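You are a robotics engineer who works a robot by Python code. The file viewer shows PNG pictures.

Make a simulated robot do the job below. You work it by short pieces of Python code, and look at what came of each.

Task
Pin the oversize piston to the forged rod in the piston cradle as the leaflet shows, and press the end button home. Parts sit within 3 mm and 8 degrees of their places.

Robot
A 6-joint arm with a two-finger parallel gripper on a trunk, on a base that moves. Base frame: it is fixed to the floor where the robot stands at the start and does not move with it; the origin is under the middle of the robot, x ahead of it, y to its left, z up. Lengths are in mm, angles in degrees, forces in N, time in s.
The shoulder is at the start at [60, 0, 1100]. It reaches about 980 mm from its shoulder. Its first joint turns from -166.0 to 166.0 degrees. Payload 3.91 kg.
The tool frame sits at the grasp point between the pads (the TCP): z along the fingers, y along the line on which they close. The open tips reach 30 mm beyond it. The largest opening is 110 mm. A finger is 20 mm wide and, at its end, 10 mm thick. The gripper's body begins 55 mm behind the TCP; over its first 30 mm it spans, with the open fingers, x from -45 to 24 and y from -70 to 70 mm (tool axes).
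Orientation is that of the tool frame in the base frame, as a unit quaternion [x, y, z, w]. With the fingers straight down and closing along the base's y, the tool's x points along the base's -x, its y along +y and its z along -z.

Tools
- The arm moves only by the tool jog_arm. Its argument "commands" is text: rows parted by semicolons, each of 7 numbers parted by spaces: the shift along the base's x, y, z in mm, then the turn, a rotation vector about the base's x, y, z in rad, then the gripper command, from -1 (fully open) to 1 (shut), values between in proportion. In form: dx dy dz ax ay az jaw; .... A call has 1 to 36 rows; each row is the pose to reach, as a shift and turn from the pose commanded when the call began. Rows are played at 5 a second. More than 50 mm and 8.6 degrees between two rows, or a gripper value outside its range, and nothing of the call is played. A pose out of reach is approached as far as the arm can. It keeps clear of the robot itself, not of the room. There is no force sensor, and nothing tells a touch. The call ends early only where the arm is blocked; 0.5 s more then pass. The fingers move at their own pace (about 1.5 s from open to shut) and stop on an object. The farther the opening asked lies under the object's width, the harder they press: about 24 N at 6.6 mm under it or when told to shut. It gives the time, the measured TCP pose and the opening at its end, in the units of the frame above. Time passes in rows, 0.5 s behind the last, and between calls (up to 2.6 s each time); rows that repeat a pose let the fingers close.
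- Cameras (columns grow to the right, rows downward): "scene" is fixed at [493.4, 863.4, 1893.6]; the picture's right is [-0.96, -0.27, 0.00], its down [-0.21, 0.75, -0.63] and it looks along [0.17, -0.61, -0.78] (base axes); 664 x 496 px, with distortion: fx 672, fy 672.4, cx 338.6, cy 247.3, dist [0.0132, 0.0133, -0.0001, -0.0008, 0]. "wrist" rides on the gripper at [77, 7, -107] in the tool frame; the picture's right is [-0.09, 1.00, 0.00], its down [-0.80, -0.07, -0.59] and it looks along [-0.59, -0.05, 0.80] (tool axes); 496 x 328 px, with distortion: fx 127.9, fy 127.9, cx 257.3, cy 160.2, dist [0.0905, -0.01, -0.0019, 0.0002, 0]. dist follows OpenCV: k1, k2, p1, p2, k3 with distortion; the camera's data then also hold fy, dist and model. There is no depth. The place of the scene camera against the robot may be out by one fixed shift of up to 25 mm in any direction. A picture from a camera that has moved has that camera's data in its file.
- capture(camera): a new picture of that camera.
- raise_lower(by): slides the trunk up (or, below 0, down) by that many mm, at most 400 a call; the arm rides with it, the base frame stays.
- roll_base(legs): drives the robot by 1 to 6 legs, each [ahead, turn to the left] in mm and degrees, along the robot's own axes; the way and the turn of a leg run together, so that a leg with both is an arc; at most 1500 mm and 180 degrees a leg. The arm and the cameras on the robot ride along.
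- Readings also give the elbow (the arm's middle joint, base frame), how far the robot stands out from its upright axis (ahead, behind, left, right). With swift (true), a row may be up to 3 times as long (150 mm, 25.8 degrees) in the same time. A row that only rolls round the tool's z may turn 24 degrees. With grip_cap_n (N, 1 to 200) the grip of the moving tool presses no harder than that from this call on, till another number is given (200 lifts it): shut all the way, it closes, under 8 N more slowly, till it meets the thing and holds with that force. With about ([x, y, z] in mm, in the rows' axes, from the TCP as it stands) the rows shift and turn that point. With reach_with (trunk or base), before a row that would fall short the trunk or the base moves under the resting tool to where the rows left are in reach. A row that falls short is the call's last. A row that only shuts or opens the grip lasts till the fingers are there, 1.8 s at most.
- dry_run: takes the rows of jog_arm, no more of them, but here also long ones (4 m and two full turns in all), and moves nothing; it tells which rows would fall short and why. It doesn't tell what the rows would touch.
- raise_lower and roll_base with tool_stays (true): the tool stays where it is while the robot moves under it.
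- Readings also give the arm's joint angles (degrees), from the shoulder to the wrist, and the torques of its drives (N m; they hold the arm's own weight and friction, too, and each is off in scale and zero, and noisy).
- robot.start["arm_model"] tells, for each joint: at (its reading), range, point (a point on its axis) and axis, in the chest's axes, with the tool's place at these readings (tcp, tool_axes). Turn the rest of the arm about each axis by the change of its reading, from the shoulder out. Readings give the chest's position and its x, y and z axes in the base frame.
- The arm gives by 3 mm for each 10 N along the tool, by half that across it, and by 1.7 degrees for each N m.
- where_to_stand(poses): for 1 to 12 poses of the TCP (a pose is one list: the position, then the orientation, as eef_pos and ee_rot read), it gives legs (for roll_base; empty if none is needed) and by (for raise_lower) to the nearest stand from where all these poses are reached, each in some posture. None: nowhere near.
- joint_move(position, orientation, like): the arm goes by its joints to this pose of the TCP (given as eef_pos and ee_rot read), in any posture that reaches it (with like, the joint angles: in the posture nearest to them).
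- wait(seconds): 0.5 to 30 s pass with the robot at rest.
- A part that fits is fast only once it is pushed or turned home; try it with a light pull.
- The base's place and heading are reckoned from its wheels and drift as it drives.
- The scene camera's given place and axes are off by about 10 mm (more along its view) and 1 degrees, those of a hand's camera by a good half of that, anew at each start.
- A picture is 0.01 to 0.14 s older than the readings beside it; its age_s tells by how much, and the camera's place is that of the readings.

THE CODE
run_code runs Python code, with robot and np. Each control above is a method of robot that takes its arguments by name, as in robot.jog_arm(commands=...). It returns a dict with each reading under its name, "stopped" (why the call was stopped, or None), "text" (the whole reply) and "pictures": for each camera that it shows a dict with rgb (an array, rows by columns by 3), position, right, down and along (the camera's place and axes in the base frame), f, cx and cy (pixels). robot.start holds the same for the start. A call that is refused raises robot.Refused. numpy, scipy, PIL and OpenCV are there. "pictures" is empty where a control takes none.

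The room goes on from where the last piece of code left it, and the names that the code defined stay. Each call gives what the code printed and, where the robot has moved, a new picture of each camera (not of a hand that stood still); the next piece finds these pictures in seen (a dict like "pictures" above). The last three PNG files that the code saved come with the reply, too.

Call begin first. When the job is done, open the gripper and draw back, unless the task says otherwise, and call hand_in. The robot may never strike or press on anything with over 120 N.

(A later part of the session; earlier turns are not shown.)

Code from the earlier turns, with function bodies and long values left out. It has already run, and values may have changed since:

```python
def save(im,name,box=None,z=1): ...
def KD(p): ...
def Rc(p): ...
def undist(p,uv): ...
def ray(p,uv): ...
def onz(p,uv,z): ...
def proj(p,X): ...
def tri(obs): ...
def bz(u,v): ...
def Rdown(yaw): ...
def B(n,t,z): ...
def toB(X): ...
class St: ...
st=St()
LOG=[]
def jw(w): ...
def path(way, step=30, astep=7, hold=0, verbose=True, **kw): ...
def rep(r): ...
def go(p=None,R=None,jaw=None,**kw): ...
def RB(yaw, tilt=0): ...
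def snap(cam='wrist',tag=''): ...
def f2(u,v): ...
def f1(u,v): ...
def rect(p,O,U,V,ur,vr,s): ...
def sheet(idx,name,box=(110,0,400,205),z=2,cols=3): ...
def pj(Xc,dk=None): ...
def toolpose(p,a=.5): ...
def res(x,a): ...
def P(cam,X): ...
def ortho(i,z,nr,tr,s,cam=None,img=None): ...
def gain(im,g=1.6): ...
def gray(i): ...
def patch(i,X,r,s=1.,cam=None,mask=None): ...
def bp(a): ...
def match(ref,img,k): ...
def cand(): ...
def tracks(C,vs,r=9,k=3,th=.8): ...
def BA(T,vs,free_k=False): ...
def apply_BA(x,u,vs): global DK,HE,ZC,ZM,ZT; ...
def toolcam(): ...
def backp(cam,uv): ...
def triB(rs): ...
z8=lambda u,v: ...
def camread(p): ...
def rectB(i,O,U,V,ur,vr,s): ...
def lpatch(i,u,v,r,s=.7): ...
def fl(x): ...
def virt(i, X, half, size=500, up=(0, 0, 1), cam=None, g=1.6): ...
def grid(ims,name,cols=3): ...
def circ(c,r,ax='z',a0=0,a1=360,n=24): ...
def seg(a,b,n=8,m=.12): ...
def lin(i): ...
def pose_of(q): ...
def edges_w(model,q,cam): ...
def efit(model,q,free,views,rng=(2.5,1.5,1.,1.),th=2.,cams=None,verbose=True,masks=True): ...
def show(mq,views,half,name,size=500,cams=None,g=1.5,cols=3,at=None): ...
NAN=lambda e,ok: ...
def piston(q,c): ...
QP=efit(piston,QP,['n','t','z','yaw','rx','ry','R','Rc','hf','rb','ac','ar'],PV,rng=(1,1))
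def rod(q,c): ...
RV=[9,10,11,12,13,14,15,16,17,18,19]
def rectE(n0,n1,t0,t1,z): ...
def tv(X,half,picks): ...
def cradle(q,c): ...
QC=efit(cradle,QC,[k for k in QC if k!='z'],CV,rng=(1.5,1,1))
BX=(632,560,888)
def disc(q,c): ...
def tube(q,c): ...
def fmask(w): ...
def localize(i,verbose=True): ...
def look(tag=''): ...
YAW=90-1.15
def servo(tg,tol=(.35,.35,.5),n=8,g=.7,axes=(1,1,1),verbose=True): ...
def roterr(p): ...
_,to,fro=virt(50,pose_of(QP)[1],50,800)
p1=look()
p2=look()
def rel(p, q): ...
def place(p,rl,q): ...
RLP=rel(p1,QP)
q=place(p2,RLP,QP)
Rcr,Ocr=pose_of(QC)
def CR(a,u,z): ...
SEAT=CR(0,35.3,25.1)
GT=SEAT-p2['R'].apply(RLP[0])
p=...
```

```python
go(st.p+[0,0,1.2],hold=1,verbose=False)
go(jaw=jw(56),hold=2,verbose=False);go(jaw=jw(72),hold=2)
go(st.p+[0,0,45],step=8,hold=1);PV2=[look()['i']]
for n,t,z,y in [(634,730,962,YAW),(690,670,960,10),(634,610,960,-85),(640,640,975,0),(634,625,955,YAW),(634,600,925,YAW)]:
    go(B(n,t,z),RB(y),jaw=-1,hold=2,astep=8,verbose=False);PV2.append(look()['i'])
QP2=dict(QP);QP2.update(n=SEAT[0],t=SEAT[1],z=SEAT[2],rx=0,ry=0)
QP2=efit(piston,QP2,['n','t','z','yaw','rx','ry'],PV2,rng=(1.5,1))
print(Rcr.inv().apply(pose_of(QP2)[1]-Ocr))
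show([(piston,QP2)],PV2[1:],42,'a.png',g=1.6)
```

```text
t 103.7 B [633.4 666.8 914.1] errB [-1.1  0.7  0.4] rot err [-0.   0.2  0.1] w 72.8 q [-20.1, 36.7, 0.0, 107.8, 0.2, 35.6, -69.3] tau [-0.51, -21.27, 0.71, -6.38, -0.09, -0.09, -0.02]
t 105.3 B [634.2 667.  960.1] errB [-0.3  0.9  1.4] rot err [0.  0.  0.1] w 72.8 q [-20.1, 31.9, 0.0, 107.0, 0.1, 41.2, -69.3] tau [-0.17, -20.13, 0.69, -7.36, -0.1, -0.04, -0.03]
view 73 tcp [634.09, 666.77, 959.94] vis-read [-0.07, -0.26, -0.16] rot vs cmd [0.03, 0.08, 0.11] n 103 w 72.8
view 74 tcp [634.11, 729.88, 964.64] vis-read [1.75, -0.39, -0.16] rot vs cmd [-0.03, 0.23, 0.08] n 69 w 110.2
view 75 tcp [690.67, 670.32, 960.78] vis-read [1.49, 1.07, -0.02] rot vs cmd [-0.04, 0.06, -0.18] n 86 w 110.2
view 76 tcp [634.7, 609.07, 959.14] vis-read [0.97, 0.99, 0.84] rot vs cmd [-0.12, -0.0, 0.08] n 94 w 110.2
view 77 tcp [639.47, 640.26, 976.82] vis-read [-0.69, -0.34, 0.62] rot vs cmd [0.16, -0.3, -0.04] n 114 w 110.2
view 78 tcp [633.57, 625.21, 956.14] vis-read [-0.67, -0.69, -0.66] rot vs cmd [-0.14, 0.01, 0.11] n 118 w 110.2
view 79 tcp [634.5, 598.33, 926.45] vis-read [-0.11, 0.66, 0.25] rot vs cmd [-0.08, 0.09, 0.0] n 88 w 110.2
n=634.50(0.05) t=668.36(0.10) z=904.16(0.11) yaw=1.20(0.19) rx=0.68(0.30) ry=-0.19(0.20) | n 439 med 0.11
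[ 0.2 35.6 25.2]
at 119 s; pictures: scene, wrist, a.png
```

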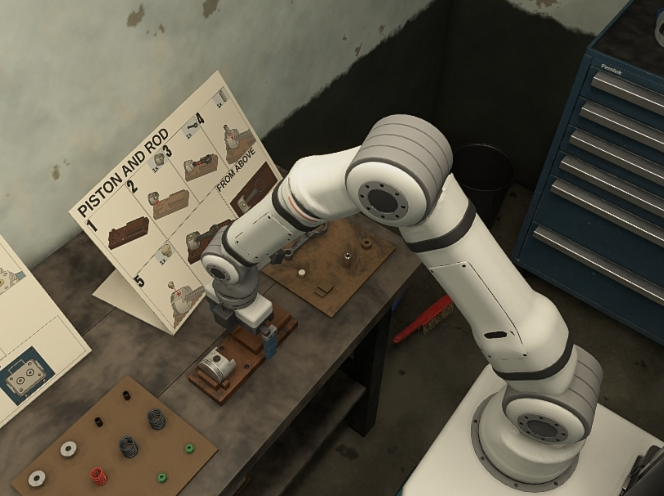

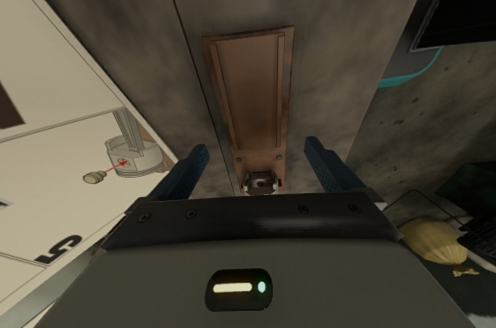

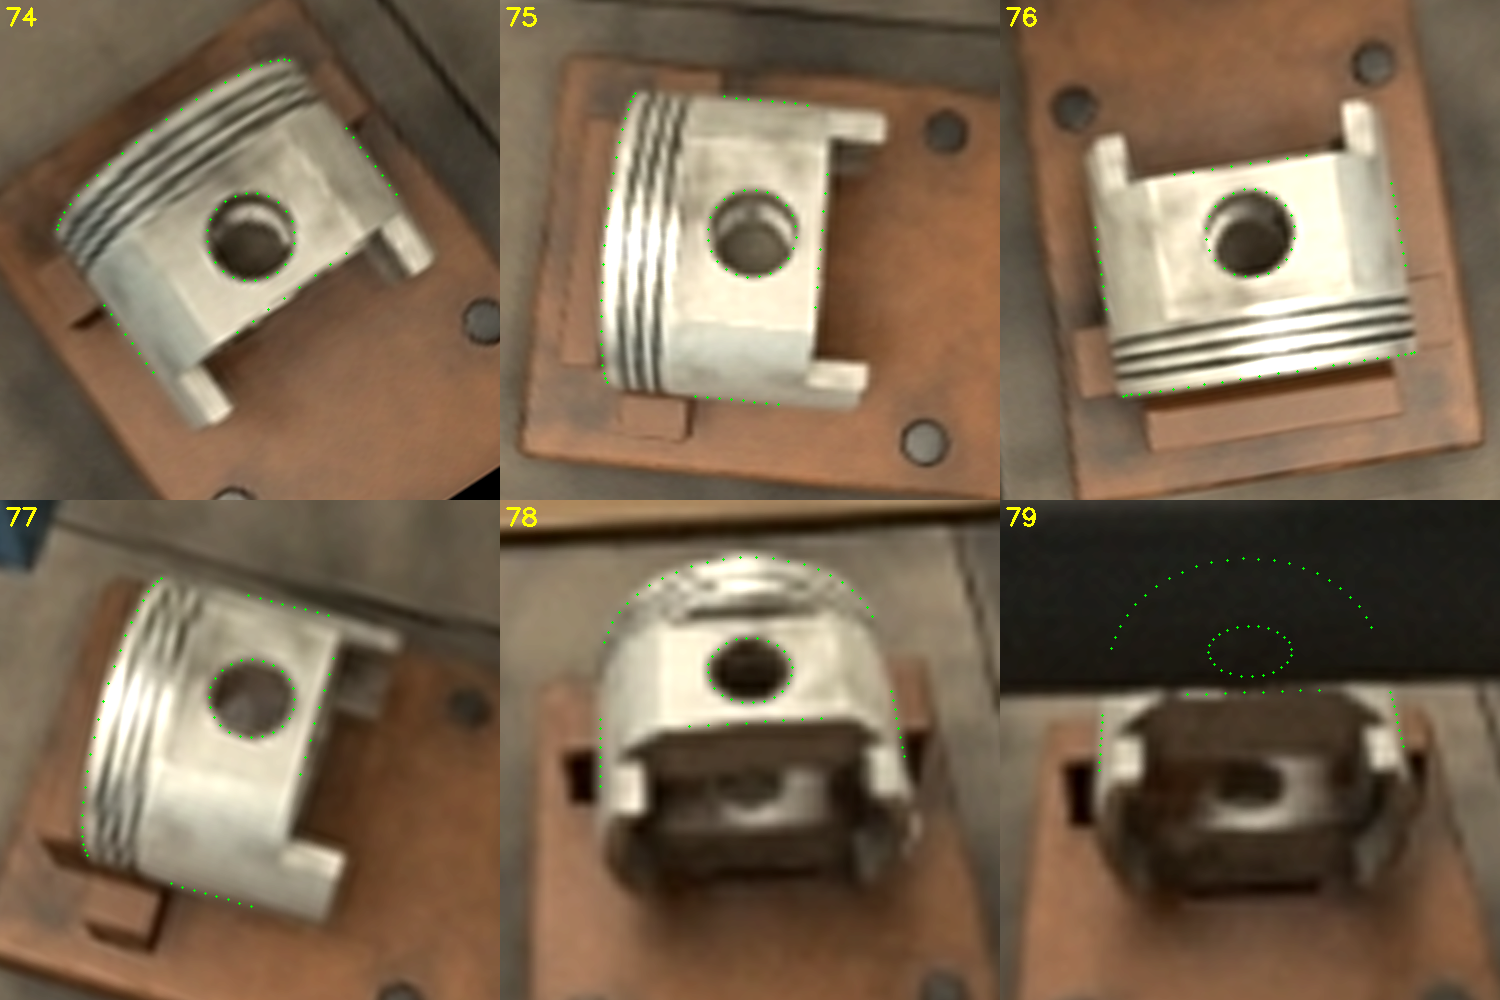

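```python
def slot(q,c): return [seg((-12,-q['ar'],q['up']),(12,-q['ar'],q['up']),12),seg((-12,-q['ar'],q['lo']),(12,-q['ar'],q['lo']),12),circ((0,0,q['lo2']),q['rb'],a0=180,a1=360,n=12)]
qs=dict(QP2);qs.update(up=9,lo=-8,lo2=-8,rx=0,ry=0)
for v in ([78],[79],[72],[73],[72,73,78,79]): q=efit(slot,qs,['up','lo','lo2'],v,rng=(1.5,1),th=1)
def bed(q,c):
    E=[seg((-20,q['b1'],q['bz']),(20,q['b1'],q['bz'])),seg((-20,q['b0'],q['bz']),(20,q['b0'],q['bz']))]
    for s_ in(-1,1): E+=[seg((s_*q['ri'],-120,q['rz']),(s_*q['ri'],-32,q['rz']),14),NAN(seg((s_*q['ri'],-120,q['bz']),(s_*q['ri'],-32,q['bz']),14),-s_*c[0]>35)]
    return E
qb=dict(QC);qb.update(b1=-28,b0=-123,bz=15.5,ri=23.6,rz=19)
qb=efit(bed,qb,['b1','b0','bz','ri','rz'],[20,21,22,23,24,25,26,27,28,29,30,75,77,78,79],rng=(1.2,.8),th=1.5)
show([(bed,qb)],(20,21,22,24,25,29),70,'a.png',at=BX)
go(B(634,560,965),hold=0,verbose=False)
RV2=[]
for n,t,z,y in [(690,380,950,YAW),(704,335,935,YAW),(725,350,935,20)]:
    go(B(n,t,z),RB(y),hold=2,astep=8,verbose=False);RV2.append(look()['i'])
grid([virt(i,(704,393,878),28,g=2.5)[0] for i in [15]+RV2[1:]]+[virt(i,(702,301,878),35,g=2.5)[0] for i in (15,19,RV2[2])],'b.png')
```

```text
up=7.86(0.33) lo=-7.63(0.31) lo2=-7.59(0.50) | n 39 med 0.10
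up=7.24(0.26) lo=-8.23(0.22) lo2=-7.50(0.29) | n 38 med 0.10
up=6.86(0.24) lo=-8.11(0.64) lo2=-8.64(0.33) | n 34 med 0.11
up=7.63(0.44) lo=-8.52(0.51) lo2=-8.21(0.48) | n 33 med 0.08
up=7.23(0.17) lo=-8.12(0.20) lo2=-7.86(0.25) | n 134 med 0.19
b1=-27.61(0.06) b0=-124.58(0.05) bz=15.76(0.15) ri=23.92(0.03) rz=20.41(0.14) | n 571 med 0.11
view 80 tcp [689.41, 377.2, 951.11] vis-read [0.59, 0.11, 0.81] rot vs cmd [-0.01, 0.09, 0.01] n 117 w 110.2
view 81 tcp [703.89, 333.98, 934.16] vis-read [-0.71, -0.32, -0.14] rot vs cmd [0.11, 0.02, -0.01] n 83 w 110.2
view 82 tcp [725.61, 349.84, 935.41] vis-read [-0.77, -0.67, -1.59] rot vs cmd [0.19, -0.15, 0.14] n 73 w 110.2
at 125 s; pictures: scene, wrist, a.png, b.png
```

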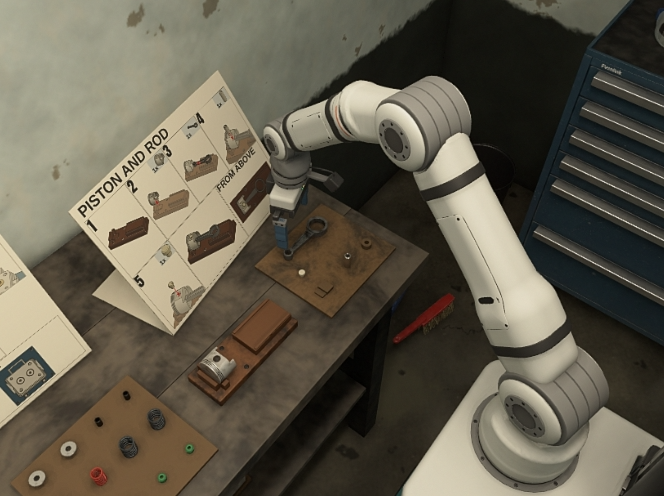

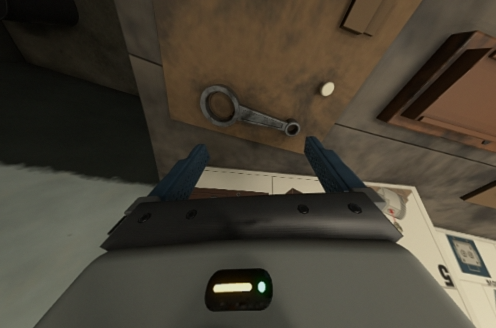

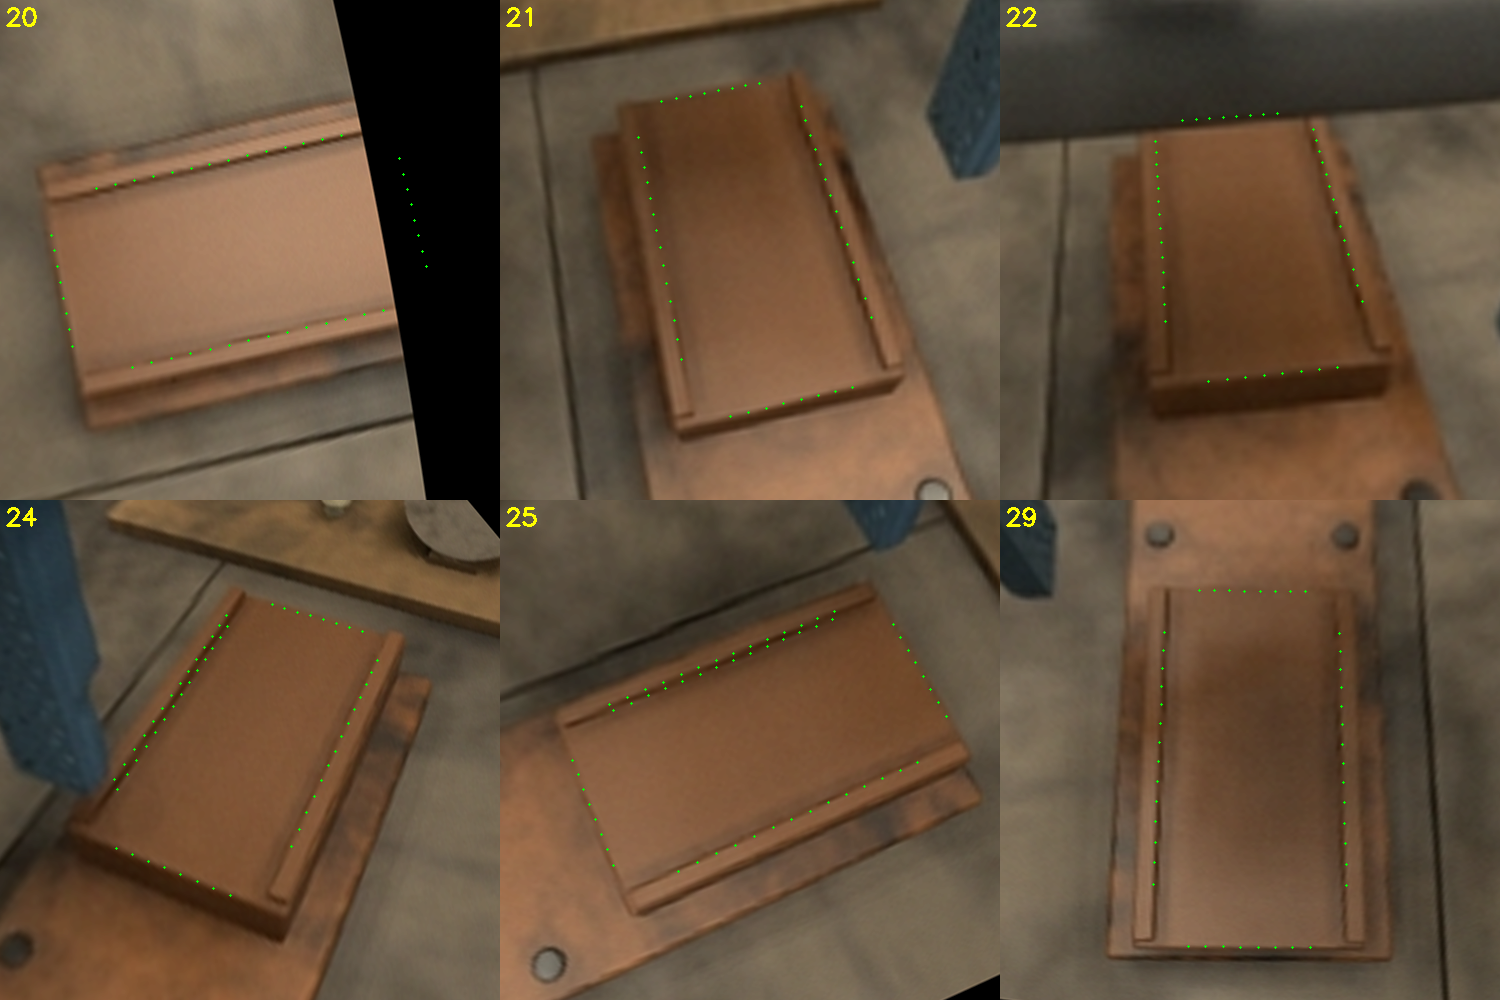

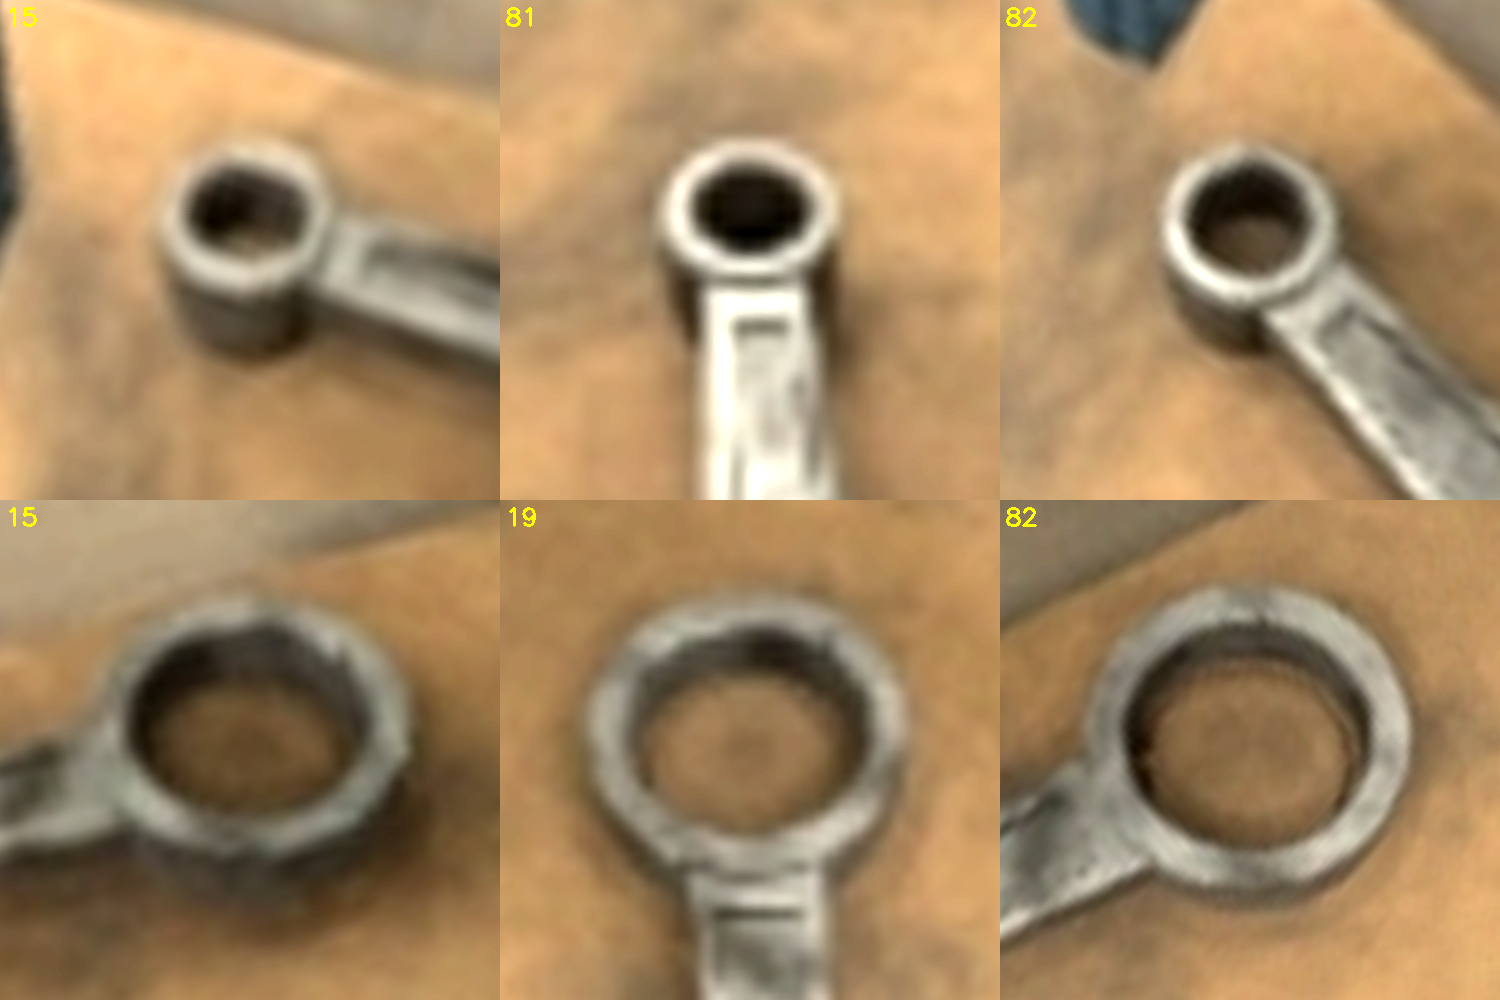

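```python
RVa=RV+RV2+[48,50,52]
def small(q,c):
    ph=np.degrees(np.arctan2(c[1],c[0]))
    return [circ((0,0,0),q['ri']),circ((0,0,0),q['ro'],a0=-40,a1=220)]
qs=efit(small,dict(n=704.3,t=393.4,z=883,yaw=1.1,ri=6.7,ro=10),['n','t','z','ri','ro'],RVa,rng=(1,.8,.8))
qs1=efit(disc,dict(n=704.3,t=393.4,z=883,yaw=1.1,r=6.7),['n','t','z','r'],RVa,rng=(1,.8,.8))
def big(q,c): return [circ((0,0,0),q['Ri'],n=36),circ((0,0,0),q['Ro'],a0=130,a1=410,n=36)]
qg=efit(big,dict(n=702.4,t=301.1,z=885,yaw=1.1,Ri=16.7,Ro=21.7,rx=0,ry=0),['n','t','z','Ri','Ro','rx','ry'],RVa,rng=(1,.8,.8))
def bot(q,c):
    ph=np.degrees(np.arctan2(c[1],c[0]));return [circ((0,0,0),q['r'],a0=ph-45,a1=ph+45,n=12)]
for z in (867,870):
    efit(bot,dict(n=qs['n'],t=qs['t'],z=z,r=qs['ro']),['z'],[9,13,14,15,82,50,52],rng=(1.5,1))
    efit(bot,dict(n=qg['n'],t=qg['t'],z=z,r=qg['Ro']),['z'],[13,14,15,16,82],rng=(1.5,1))
grid([virt(i,(704,385,878),35,g=2.5)[0] for i in [50,52,48,9,13,14]],'b.png')
```

```text
n=704.03(0.05) t=393.34(0.04) z=884.60(0.10) ri=6.77(0.03) ro=9.46(0.04) | n 725 med 0.11
n=704.06(0.07) t=393.35(0.05) z=884.64(0.13) r=6.76(0.03) | n 411 med 0.11
n=702.38(0.04) t=301.05(0.03) z=884.69(0.07) Ri=16.81(0.03) Ro=21.73(0.03) rx=-0.00(0.26) ry=0.59(0.19) | n 920 med 0.17
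z=868.47(0.17) | n 85 med 0.20
z=870.91(0.30) | n 54 med 0.09
z=868.48(0.16) | n 85 med 0.17
z=870.92(0.29) | n 53 med 0.10
at 125 s; pictures: b.png
```

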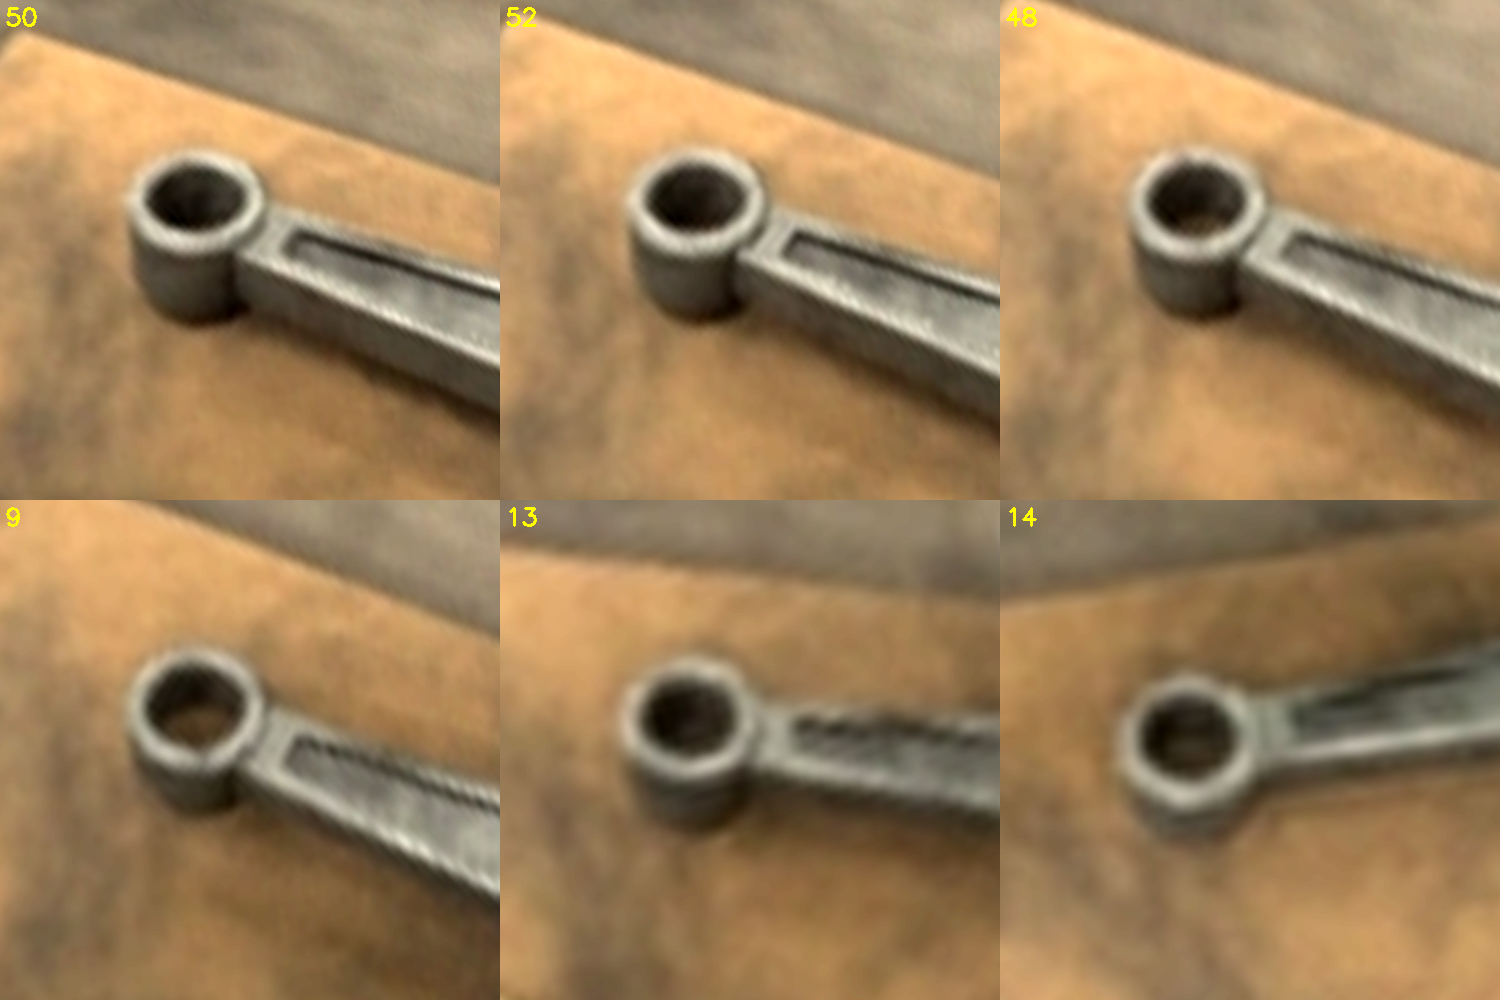

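```python
QR=dict(n=704.04,t=393.35,z=884.65,yaw=1.03,rx=0,ry=0,L=92.3,ri=6.77,ro=9.46,Ri=16.8,Ro=21.73,dz=0)
YR=-90-1.1
GR=np.array([702.8,336.05,890.8])
go(B(702.8,336,950),RB(YR),jw(36),hold=2,astep=8);p=look()
go(B(*(GR+[0,0,22])),step=10,hold=1,verbose=False);p=servo(GR+[0,0,22],tol=(1,1,1))
go(st.p+[0,0,-19],step=5,hold=1,verbose=False);p=servo(GR+[0,0,3],tol=(1,1,1))
go(st.p+[0,0,-3],step=1.5,hold=1,verbose=False);p=servo(GR,tol=(.35,.6,.4),g=.6);print(roterr(p).round(2).tolist())
show([(rod,QR)],[p['i']],75,'a.png',size=900,cols=1,at=(703,345,880),g=2)
```

```text
t 128.3 B [702.3 336.6 950.6] errB [-0.5  0.6  0.6] rot err [-0.2 -0.   0. ] w 35.4 q [15.4, 39.0, 0.0, 95.1, -0.3, 45.8, 75.6] tau [-0.52, -23.01, 0.89, -7.53, -0.08, -0.12, -0.04]
view 83 tcp [702.22, 336.02, 950.99] vis-read [-0.08, -0.6, 0.39] rot vs cmd [-0.2, 0.07, 0.04] n 120 w 35.4
   84 err [0.31, 0.87, -0.14] cmd-tg [-0.0, -0.0, -0.0]
   85 err [-0.94, 0.09, -0.62] cmd-tg [-0.0, -0.0, -0.0]
   86 err [-0.3, 0.74, -0.24] cmd-tg [-0.0, -0.0, -0.0]
   87 err [-0.16, 0.7, -0.44] cmd-tg [-0.2, 0.4, -0.1]
   88 err [-0.65, -0.88, -0.22] cmd-tg [-0.3, 0.9, -0.4]
   89 err [0.03, -0.16, 0.18] cmd-tg [-0.7, 0.3, -0.5]
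[-0.18, 0.07, 0.23]
at 133 s; pictures: scene, wrist, a.png
```

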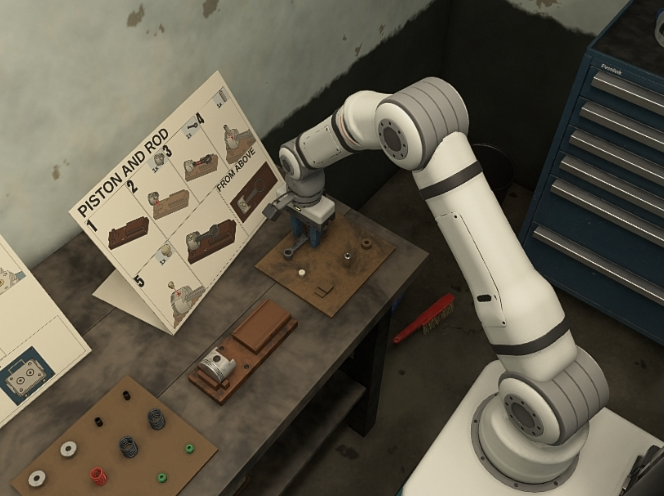

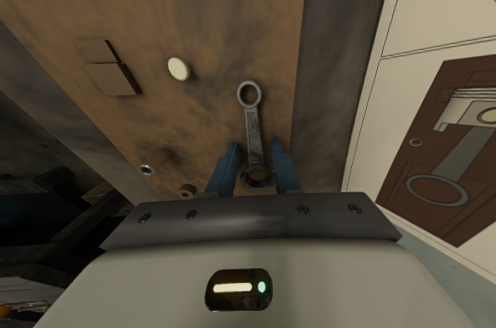

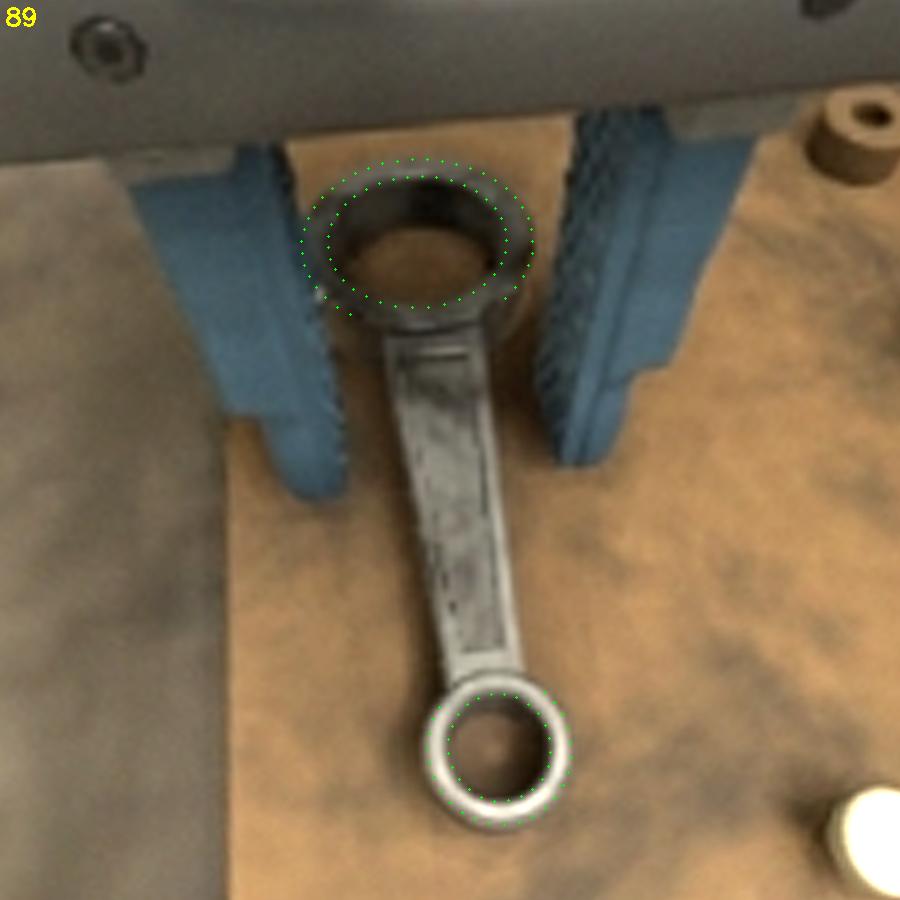

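```python
p0=LOG[89]
go(jaw=jw(22),hold=1,verbose=False)
go(jaw=1,hold=4,grip_cap_n=24);p1=look()
go(st.p+[0,0,15],step=3,hold=1);p2=look()
RLR=rel(p0,QR);print(RLR[0])
for p in (p0,p1,p2):
    q=place(p,RLR,QR);q2=efit(small,q,['n','t'],[p['i']],rng=(1.5,1),verbose=False);q3=efit(small,q,['n','t','z'],[p['i']],rng=(1.5,1),verbose=False)
    print(p['i'],rel(p,q2)[0].round(2).tolist(),rel(p,q3)[0].round(2).tolist())
show([(rod,place(p2,RLR,QR))],[p2['i']],75,'a.png',size=900,cols=1,at=(703,345,895),g=2)
```

```text
t 135.4 B [702.  338.1 891.4] errB [-0.1  1.7  1.1] rot err [-0.1  0.1  0.2] w 16.3 q [15.3, 44.8, 0.0, 95.6, -0.3, 39.6, 75.6] tau [-0.47, -23.83, 0.77, -6.97, 0.1, 0.0, -0.07]
view 90 tcp [702.67, 336.92, 891.01] vis-read [0.64, -1.21, -0.39] rot vs cmd [-0.24, 0.08, 0.22] n 85 w 16.3
t 136.7 B [701.5 336.2 906.8] errB [-0.6 -0.2  1.5] rot err [-0.1  0.1  0.2] w 16.3 q [15.4, 43.2, 0.0, 95.6, -0.3, 41.1, 75.5] tau [-0.22, -24.44, 0.82, -7.79, -0.06, -0.03, -0.04]
view 91 tcp [702.44, 336.29, 906.66] vis-read [0.94, 0.1, -0.14] rot vs cmd [-0.2, 0.1, 0.2] n 99 w 16.3
[57.2  0.4  5.8]
89 [56.46, 0.61, 5.79] [56.29, 0.47, 7.16]
90 [56.75, 0.55, 5.79] [56.85, 0.72, 4.64]
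91 [56.92, 0.34, 5.79] [56.99, 0.37, 5.07]
at 137 s; pictures: scene, wrist, a.png
```

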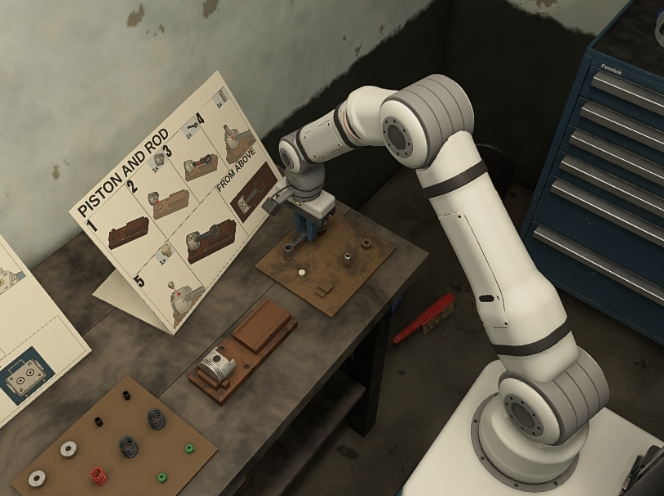

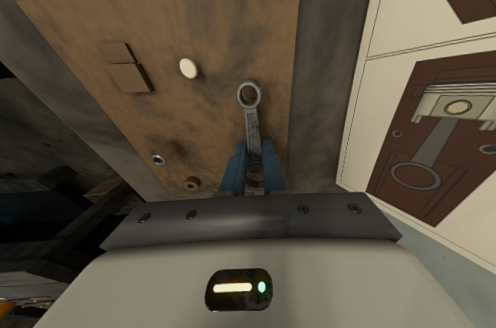

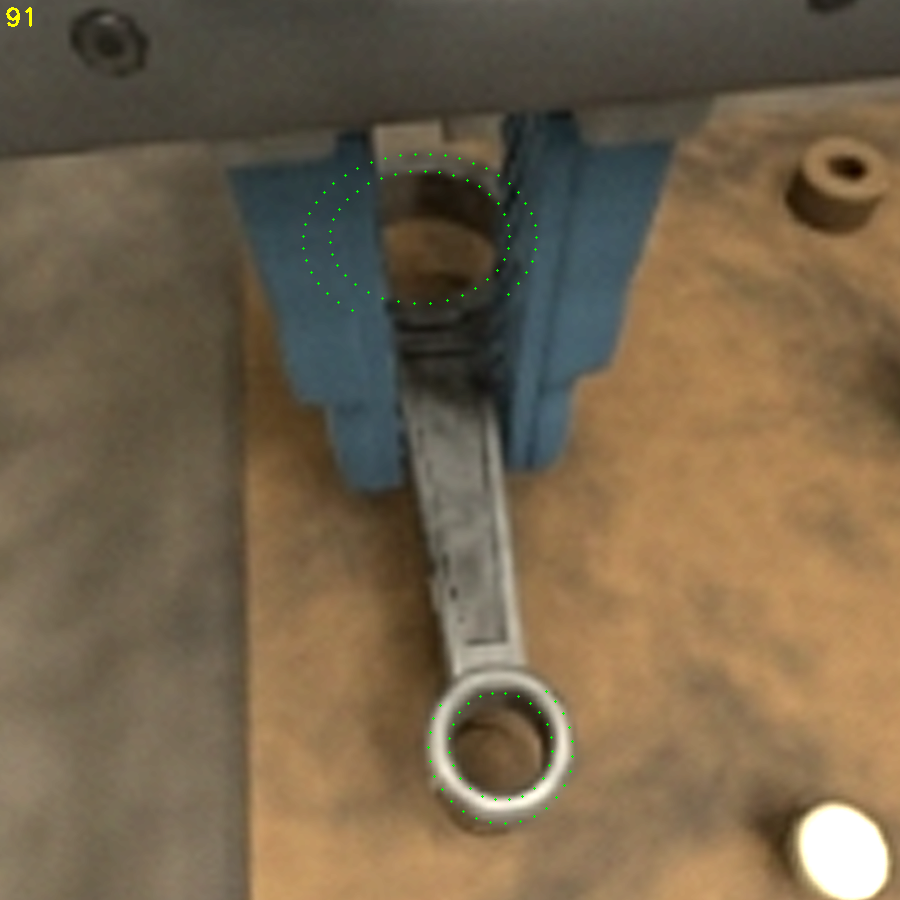

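```python
RLR=(np.array([57.3,0.3,5.9]),RLR[1])
def tcp_for(p,X,rl): return np.array(X)-p['R'].apply(rl)
BORE=pose_of(QP2)[1].copy(); U=Rcr.apply([0,1,0])
S_=BORE-32*U+[0,0,7]   # small end's top centre, 32 mm short of the bore
GS=tcp_for(p2,S_,RLR[0]);print(S_,GS)
path([(B(702.5,336,960),None,None),(B(GS[0],GS[1],960),None,None)],step=20,hold=1);look()
go(B(*(GS+[0,0,12])),step=8,hold=1,verbose=False);p=servo(GS+[0,0,12],tol=(.6,.8,1),g=.6);print(roterr(p).round(2).tolist())
q=efit(small,place(p,RLR,QR),['n','t'],[p['i']],rng=(1.5,1));print(rel(p,q)[0].round(2).tolist())
show([(rod,place(p,RLR,QR)),(piston,QP2),(bed,qb)],[p['i']],95,'a.png',size=1000,cols=1,at=(633,615,905),g=1.6)
```

```text
[633.9 636.4 911.2] [632.7 579.1 917.3]
t 140.4 B [632.5 577.8 961.7] errB [-0.1 -1.3  1.7] rot err [-0.1  0.1  0.2] w 16.3 q [-10.5, 29.1, 0.0, 111.9, -0.3, 39.0, 101.4] tau [-0.1, -19.91, 0.77, -7.53, -0.03, -0.03, -0.04]
view 92 tcp [632.48, 578.2, 961.6] vis-read [-0.06, 0.37, -0.1] rot vs cmd [-0.22, 0.06, 0.2] n 138 w 16.3
   93 err [-0.25, 0.66, -1.11] cmd-tg [-0.0, -0.0, -0.0]
   94 err [-1.36, -1.04, -0.08] cmd-tg [-0.2, 0.4, -0.7]
   95 err [0.56, 0.32, -0.39] cmd-tg [-1.0, -0.2, -0.7]
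[-0.25, 0.03, 0.22]
n=633.21(0.13) t=635.68(0.10) | n 35 med 0.26
[56.94, 0.22, 5.9]
at 143 s; pictures: scene, wrist, a.png
```

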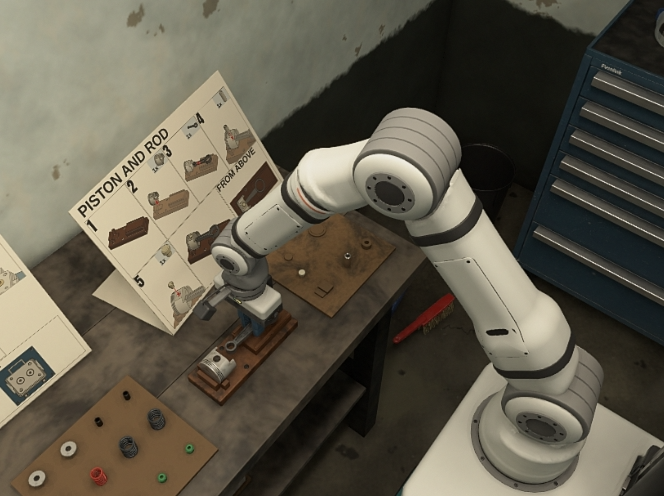

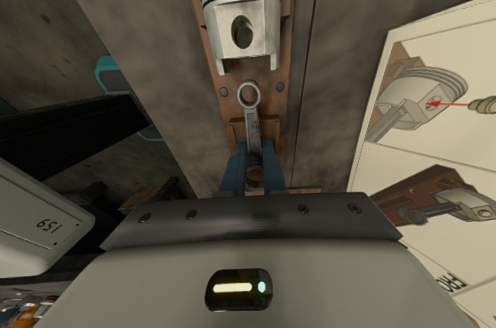

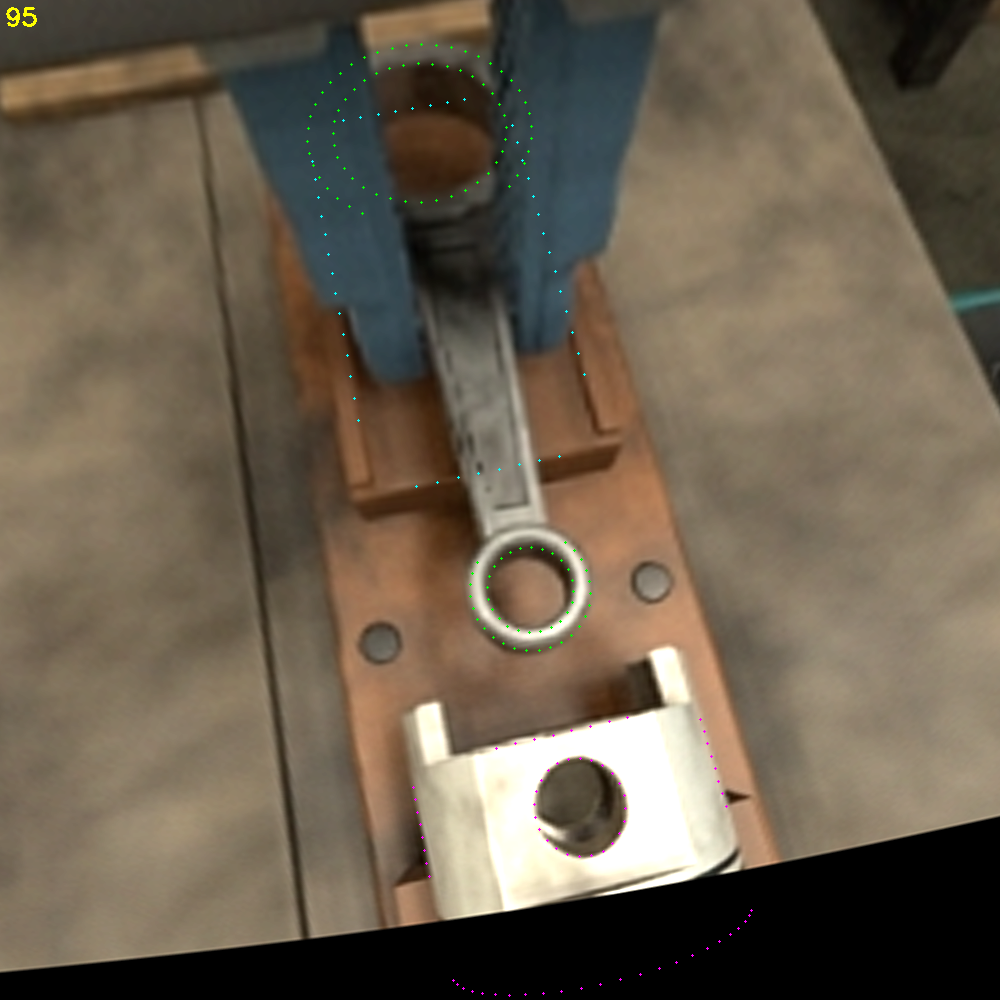

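```python
def rodrel(p,verbose=False):
    q=efit(small,place(p,RLR,QR),['n','t'],[p['i']],rng=(1.5,1),verbose=False);return rel(p,q)[0]
go(st.p+[0,0,-8],step=2,hold=1,verbose=False);p=servo(GS+[0,0,4],tol=(.6,.8,.6),g=.6)
for k in range(8):
    go(st.p+[0,0,-1],hold=1,verbose=False);p=snap();t=localize(p['i'],False);e=t-GS;c=toB(st.p)-GS
    print(p['i'],'vis-GS',e.round(2).tolist(),'cmd-GS',c,st.r['joint torques'],roterr(p).round(2).tolist(),rodrel(p).round(2).tolist())
    if e[2]-c[2]>1.6: break
show([(rod,place(p,RLR,QR)),(piston,QP2),(bed,qb)],[p['i']],85,'a.png',size=1000,cols=1,at=(633,615,905),g=1.6)
```

```text
96 err [1.55, 0.75, 1.05] cmd-tg [-1.0, -0.2, -0.7]
   97 err [-0.09, -0.12, 0.32] cmd-tg [-0.0, 0.2, -0.1]
98 vis-GS [0.02, 0.14, 3.58] cmd-GS [-0.   0.2  2.9] [-0.39, -20.98, 0.93, -6.47, -0.1, -0.15, -0.02] [-0.3, 0.06, 0.22] [56.92, 0.25, 5.9]
99 vis-GS [0.18, 0.08, 1.72] cmd-GS [-0.   0.2  1.9] [-0.32, -20.85, 0.85, -6.52, -0.07, -0.17, 0.02] [-0.25, 0.05, 0.19] [56.64, 0.62, 5.9]
100 vis-GS [0.22, 0.02, 1.89] cmd-GS [-0.   0.2  0.9] [-0.37, -21.25, 0.82, -6.71, -0.1, -0.14, -0.02] [-0.21, 0.07, 0.21] [56.89, 0.29, 5.9]
101 vis-GS [0.79, -0.2, 0.99] cmd-GS [-0.   0.2 -0.1] [-0.75, -20.77, 0.85, -6.42, -0.17, -0.18, 0.03] [-0.31, 0.06, 0.2] [56.58, 0.66, 5.9]
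102 vis-GS [0.93, -0.15, 0.12] cmd-GS [-0.   0.2 -1.1] [-0.36, -20.58, 0.71, -6.82, -0.1, -0.21, -0.02] [-0.22, 0.06, 0.21] [56.88, 0.35, 5.9]
103 vis-GS [-0.48, -1.24, -0.07] cmd-GS [-0.   0.2 -2.1] [-0.24, -19.11, 0.84, -5.98, -0.15, 0.2, -0.05] [-0.22, 0.02, 0.18] [56.88, 0.31, 5.9]
at 148 s; pictures: scene, wrist, a.png
```

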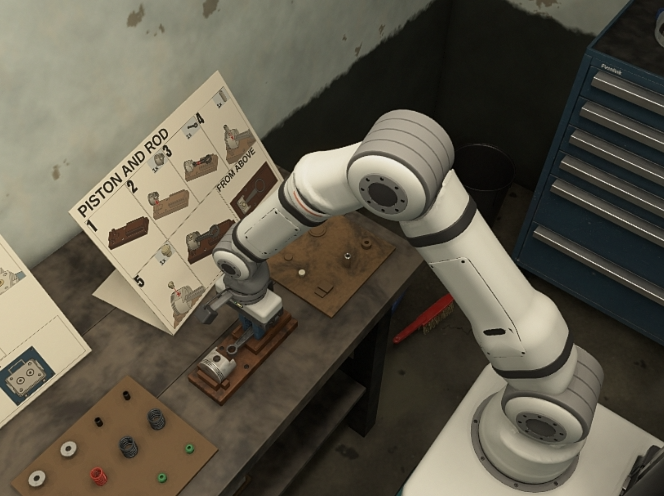

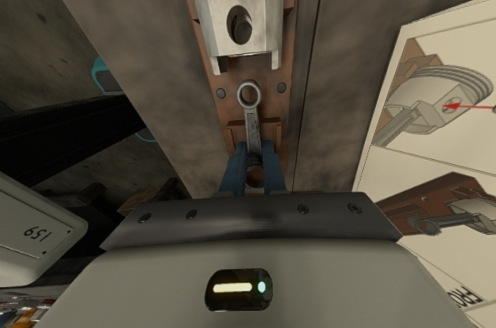

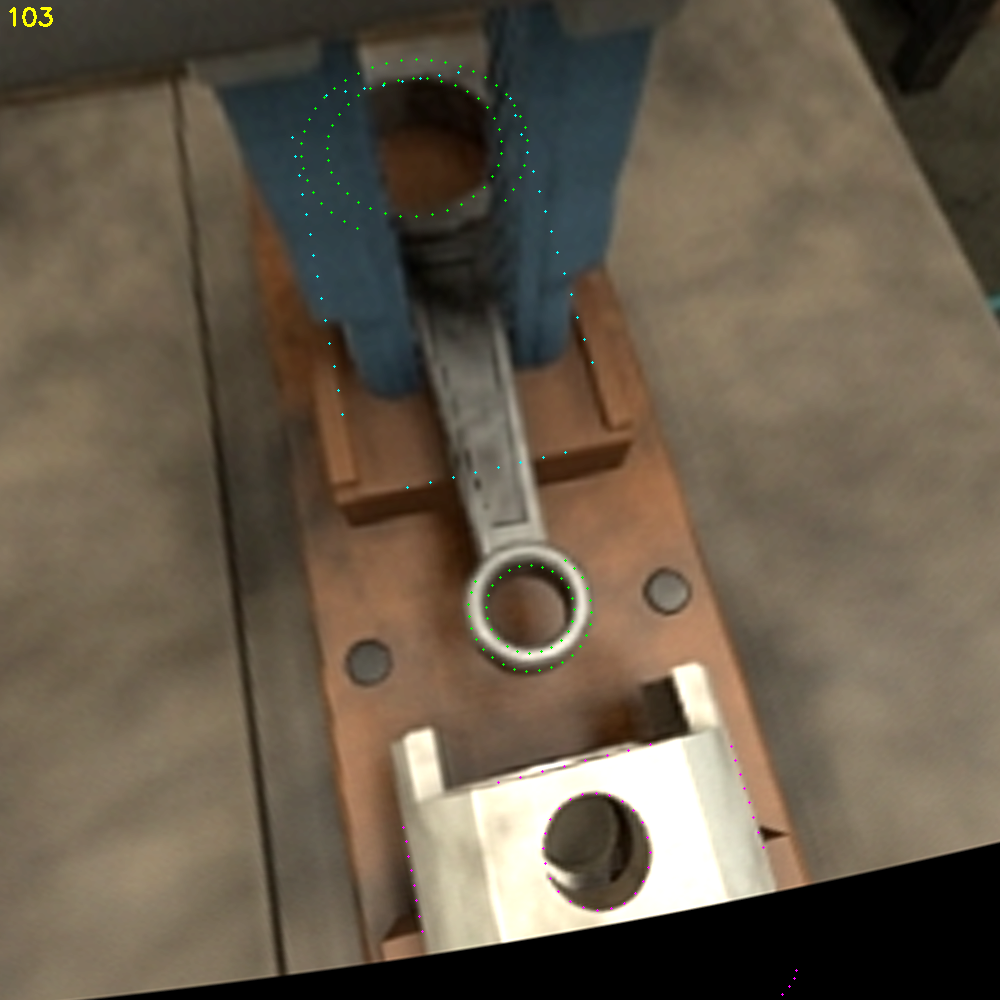

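```python
def borefit(p):
    q=dict(n=BORE[0],t=BORE[1],z=BORE[2]+21,r=6.49)
    q=efit(disc,q,['n','t'],[p['i']],rng=(1.5,1),verbose=False);return np.array([q['n'],q['t']])-BORE[:2]
go(st.p+[0,0,1.4],hold=1,verbose=False)
c0=toB(st.p)
for d in (5,9,11,13,15,17,20):
    go(B(*(c0+d*U)),step=1.5,hold=1,verbose=False);p=snap();t=localize(p['i'],False);e=t-GS-d*U
    bf=borefit(p)
    print(p['i'],d,'vis-tg',e.round(2).tolist(),st.r['joint torques'],roterr(p).round(2).tolist(),'bore',bf.round(2).tolist())
    if e[1]<-1.8 or np.abs(bf).max()>1: break
show([(rod,place(p,RLR,QR)),(piston,QP2)],[p['i']],70,'a.png',size=1000,cols=1,at=(633,630,905),g=1.4)
```

```text
104 5 vis-tg [1.02, 0.71, -0.07] [-0.65, -21.33, 1.0, -6.61, 0.0, -0.25, 0.0] [-0.36, 0.07, 0.23] bore [-0.2, -0.07]
105 9 vis-tg [0.03, 0.59, 0.72] [-0.55, -20.62, 0.79, -6.84, -0.13, -0.01, 0.0] [-0.33, 0.04, 0.19] bore [-0.17, -0.12]
106 11 vis-tg [0.47, -0.05, -0.1] [-0.54, -21.18, 0.78, -6.06, -0.01, -0.2, -0.06] [-0.25, 0.02, 0.2] bore [-0.22, -0.19]
107 13 vis-tg [1.08, 0.06, 0.32] [-0.75, -20.65, 0.69, -6.94, -0.1, -0.06, 0.0] [-0.38, 0.03, 0.21] bore [-0.22, -0.02]
108 15 vis-tg [1.24, 0.22, 0.29] [-0.52, -21.04, 0.75, -6.39, -0.08, -0.21, -0.01] [-0.3, 0.06, 0.2] bore [-0.13, 0.01]
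109 17 vis-tg [0.5, -0.42, -0.01] [-0.92, -19.7, 0.74, -6.27, 0.07, -0.09, -0.04] [-0.26, 0.04, 0.2] bore [-0.07, -0.25]
110 20 vis-tg [0.8, 0.47, 0.27] [-0.74, -21.69, 0.82, -6.45, -0.03, -0.2, 0.06] [-0.27, 0.07, 0.21] bore [-0.13, 0.08]
at 154 s; pictures: scene, wrist, a.png
```

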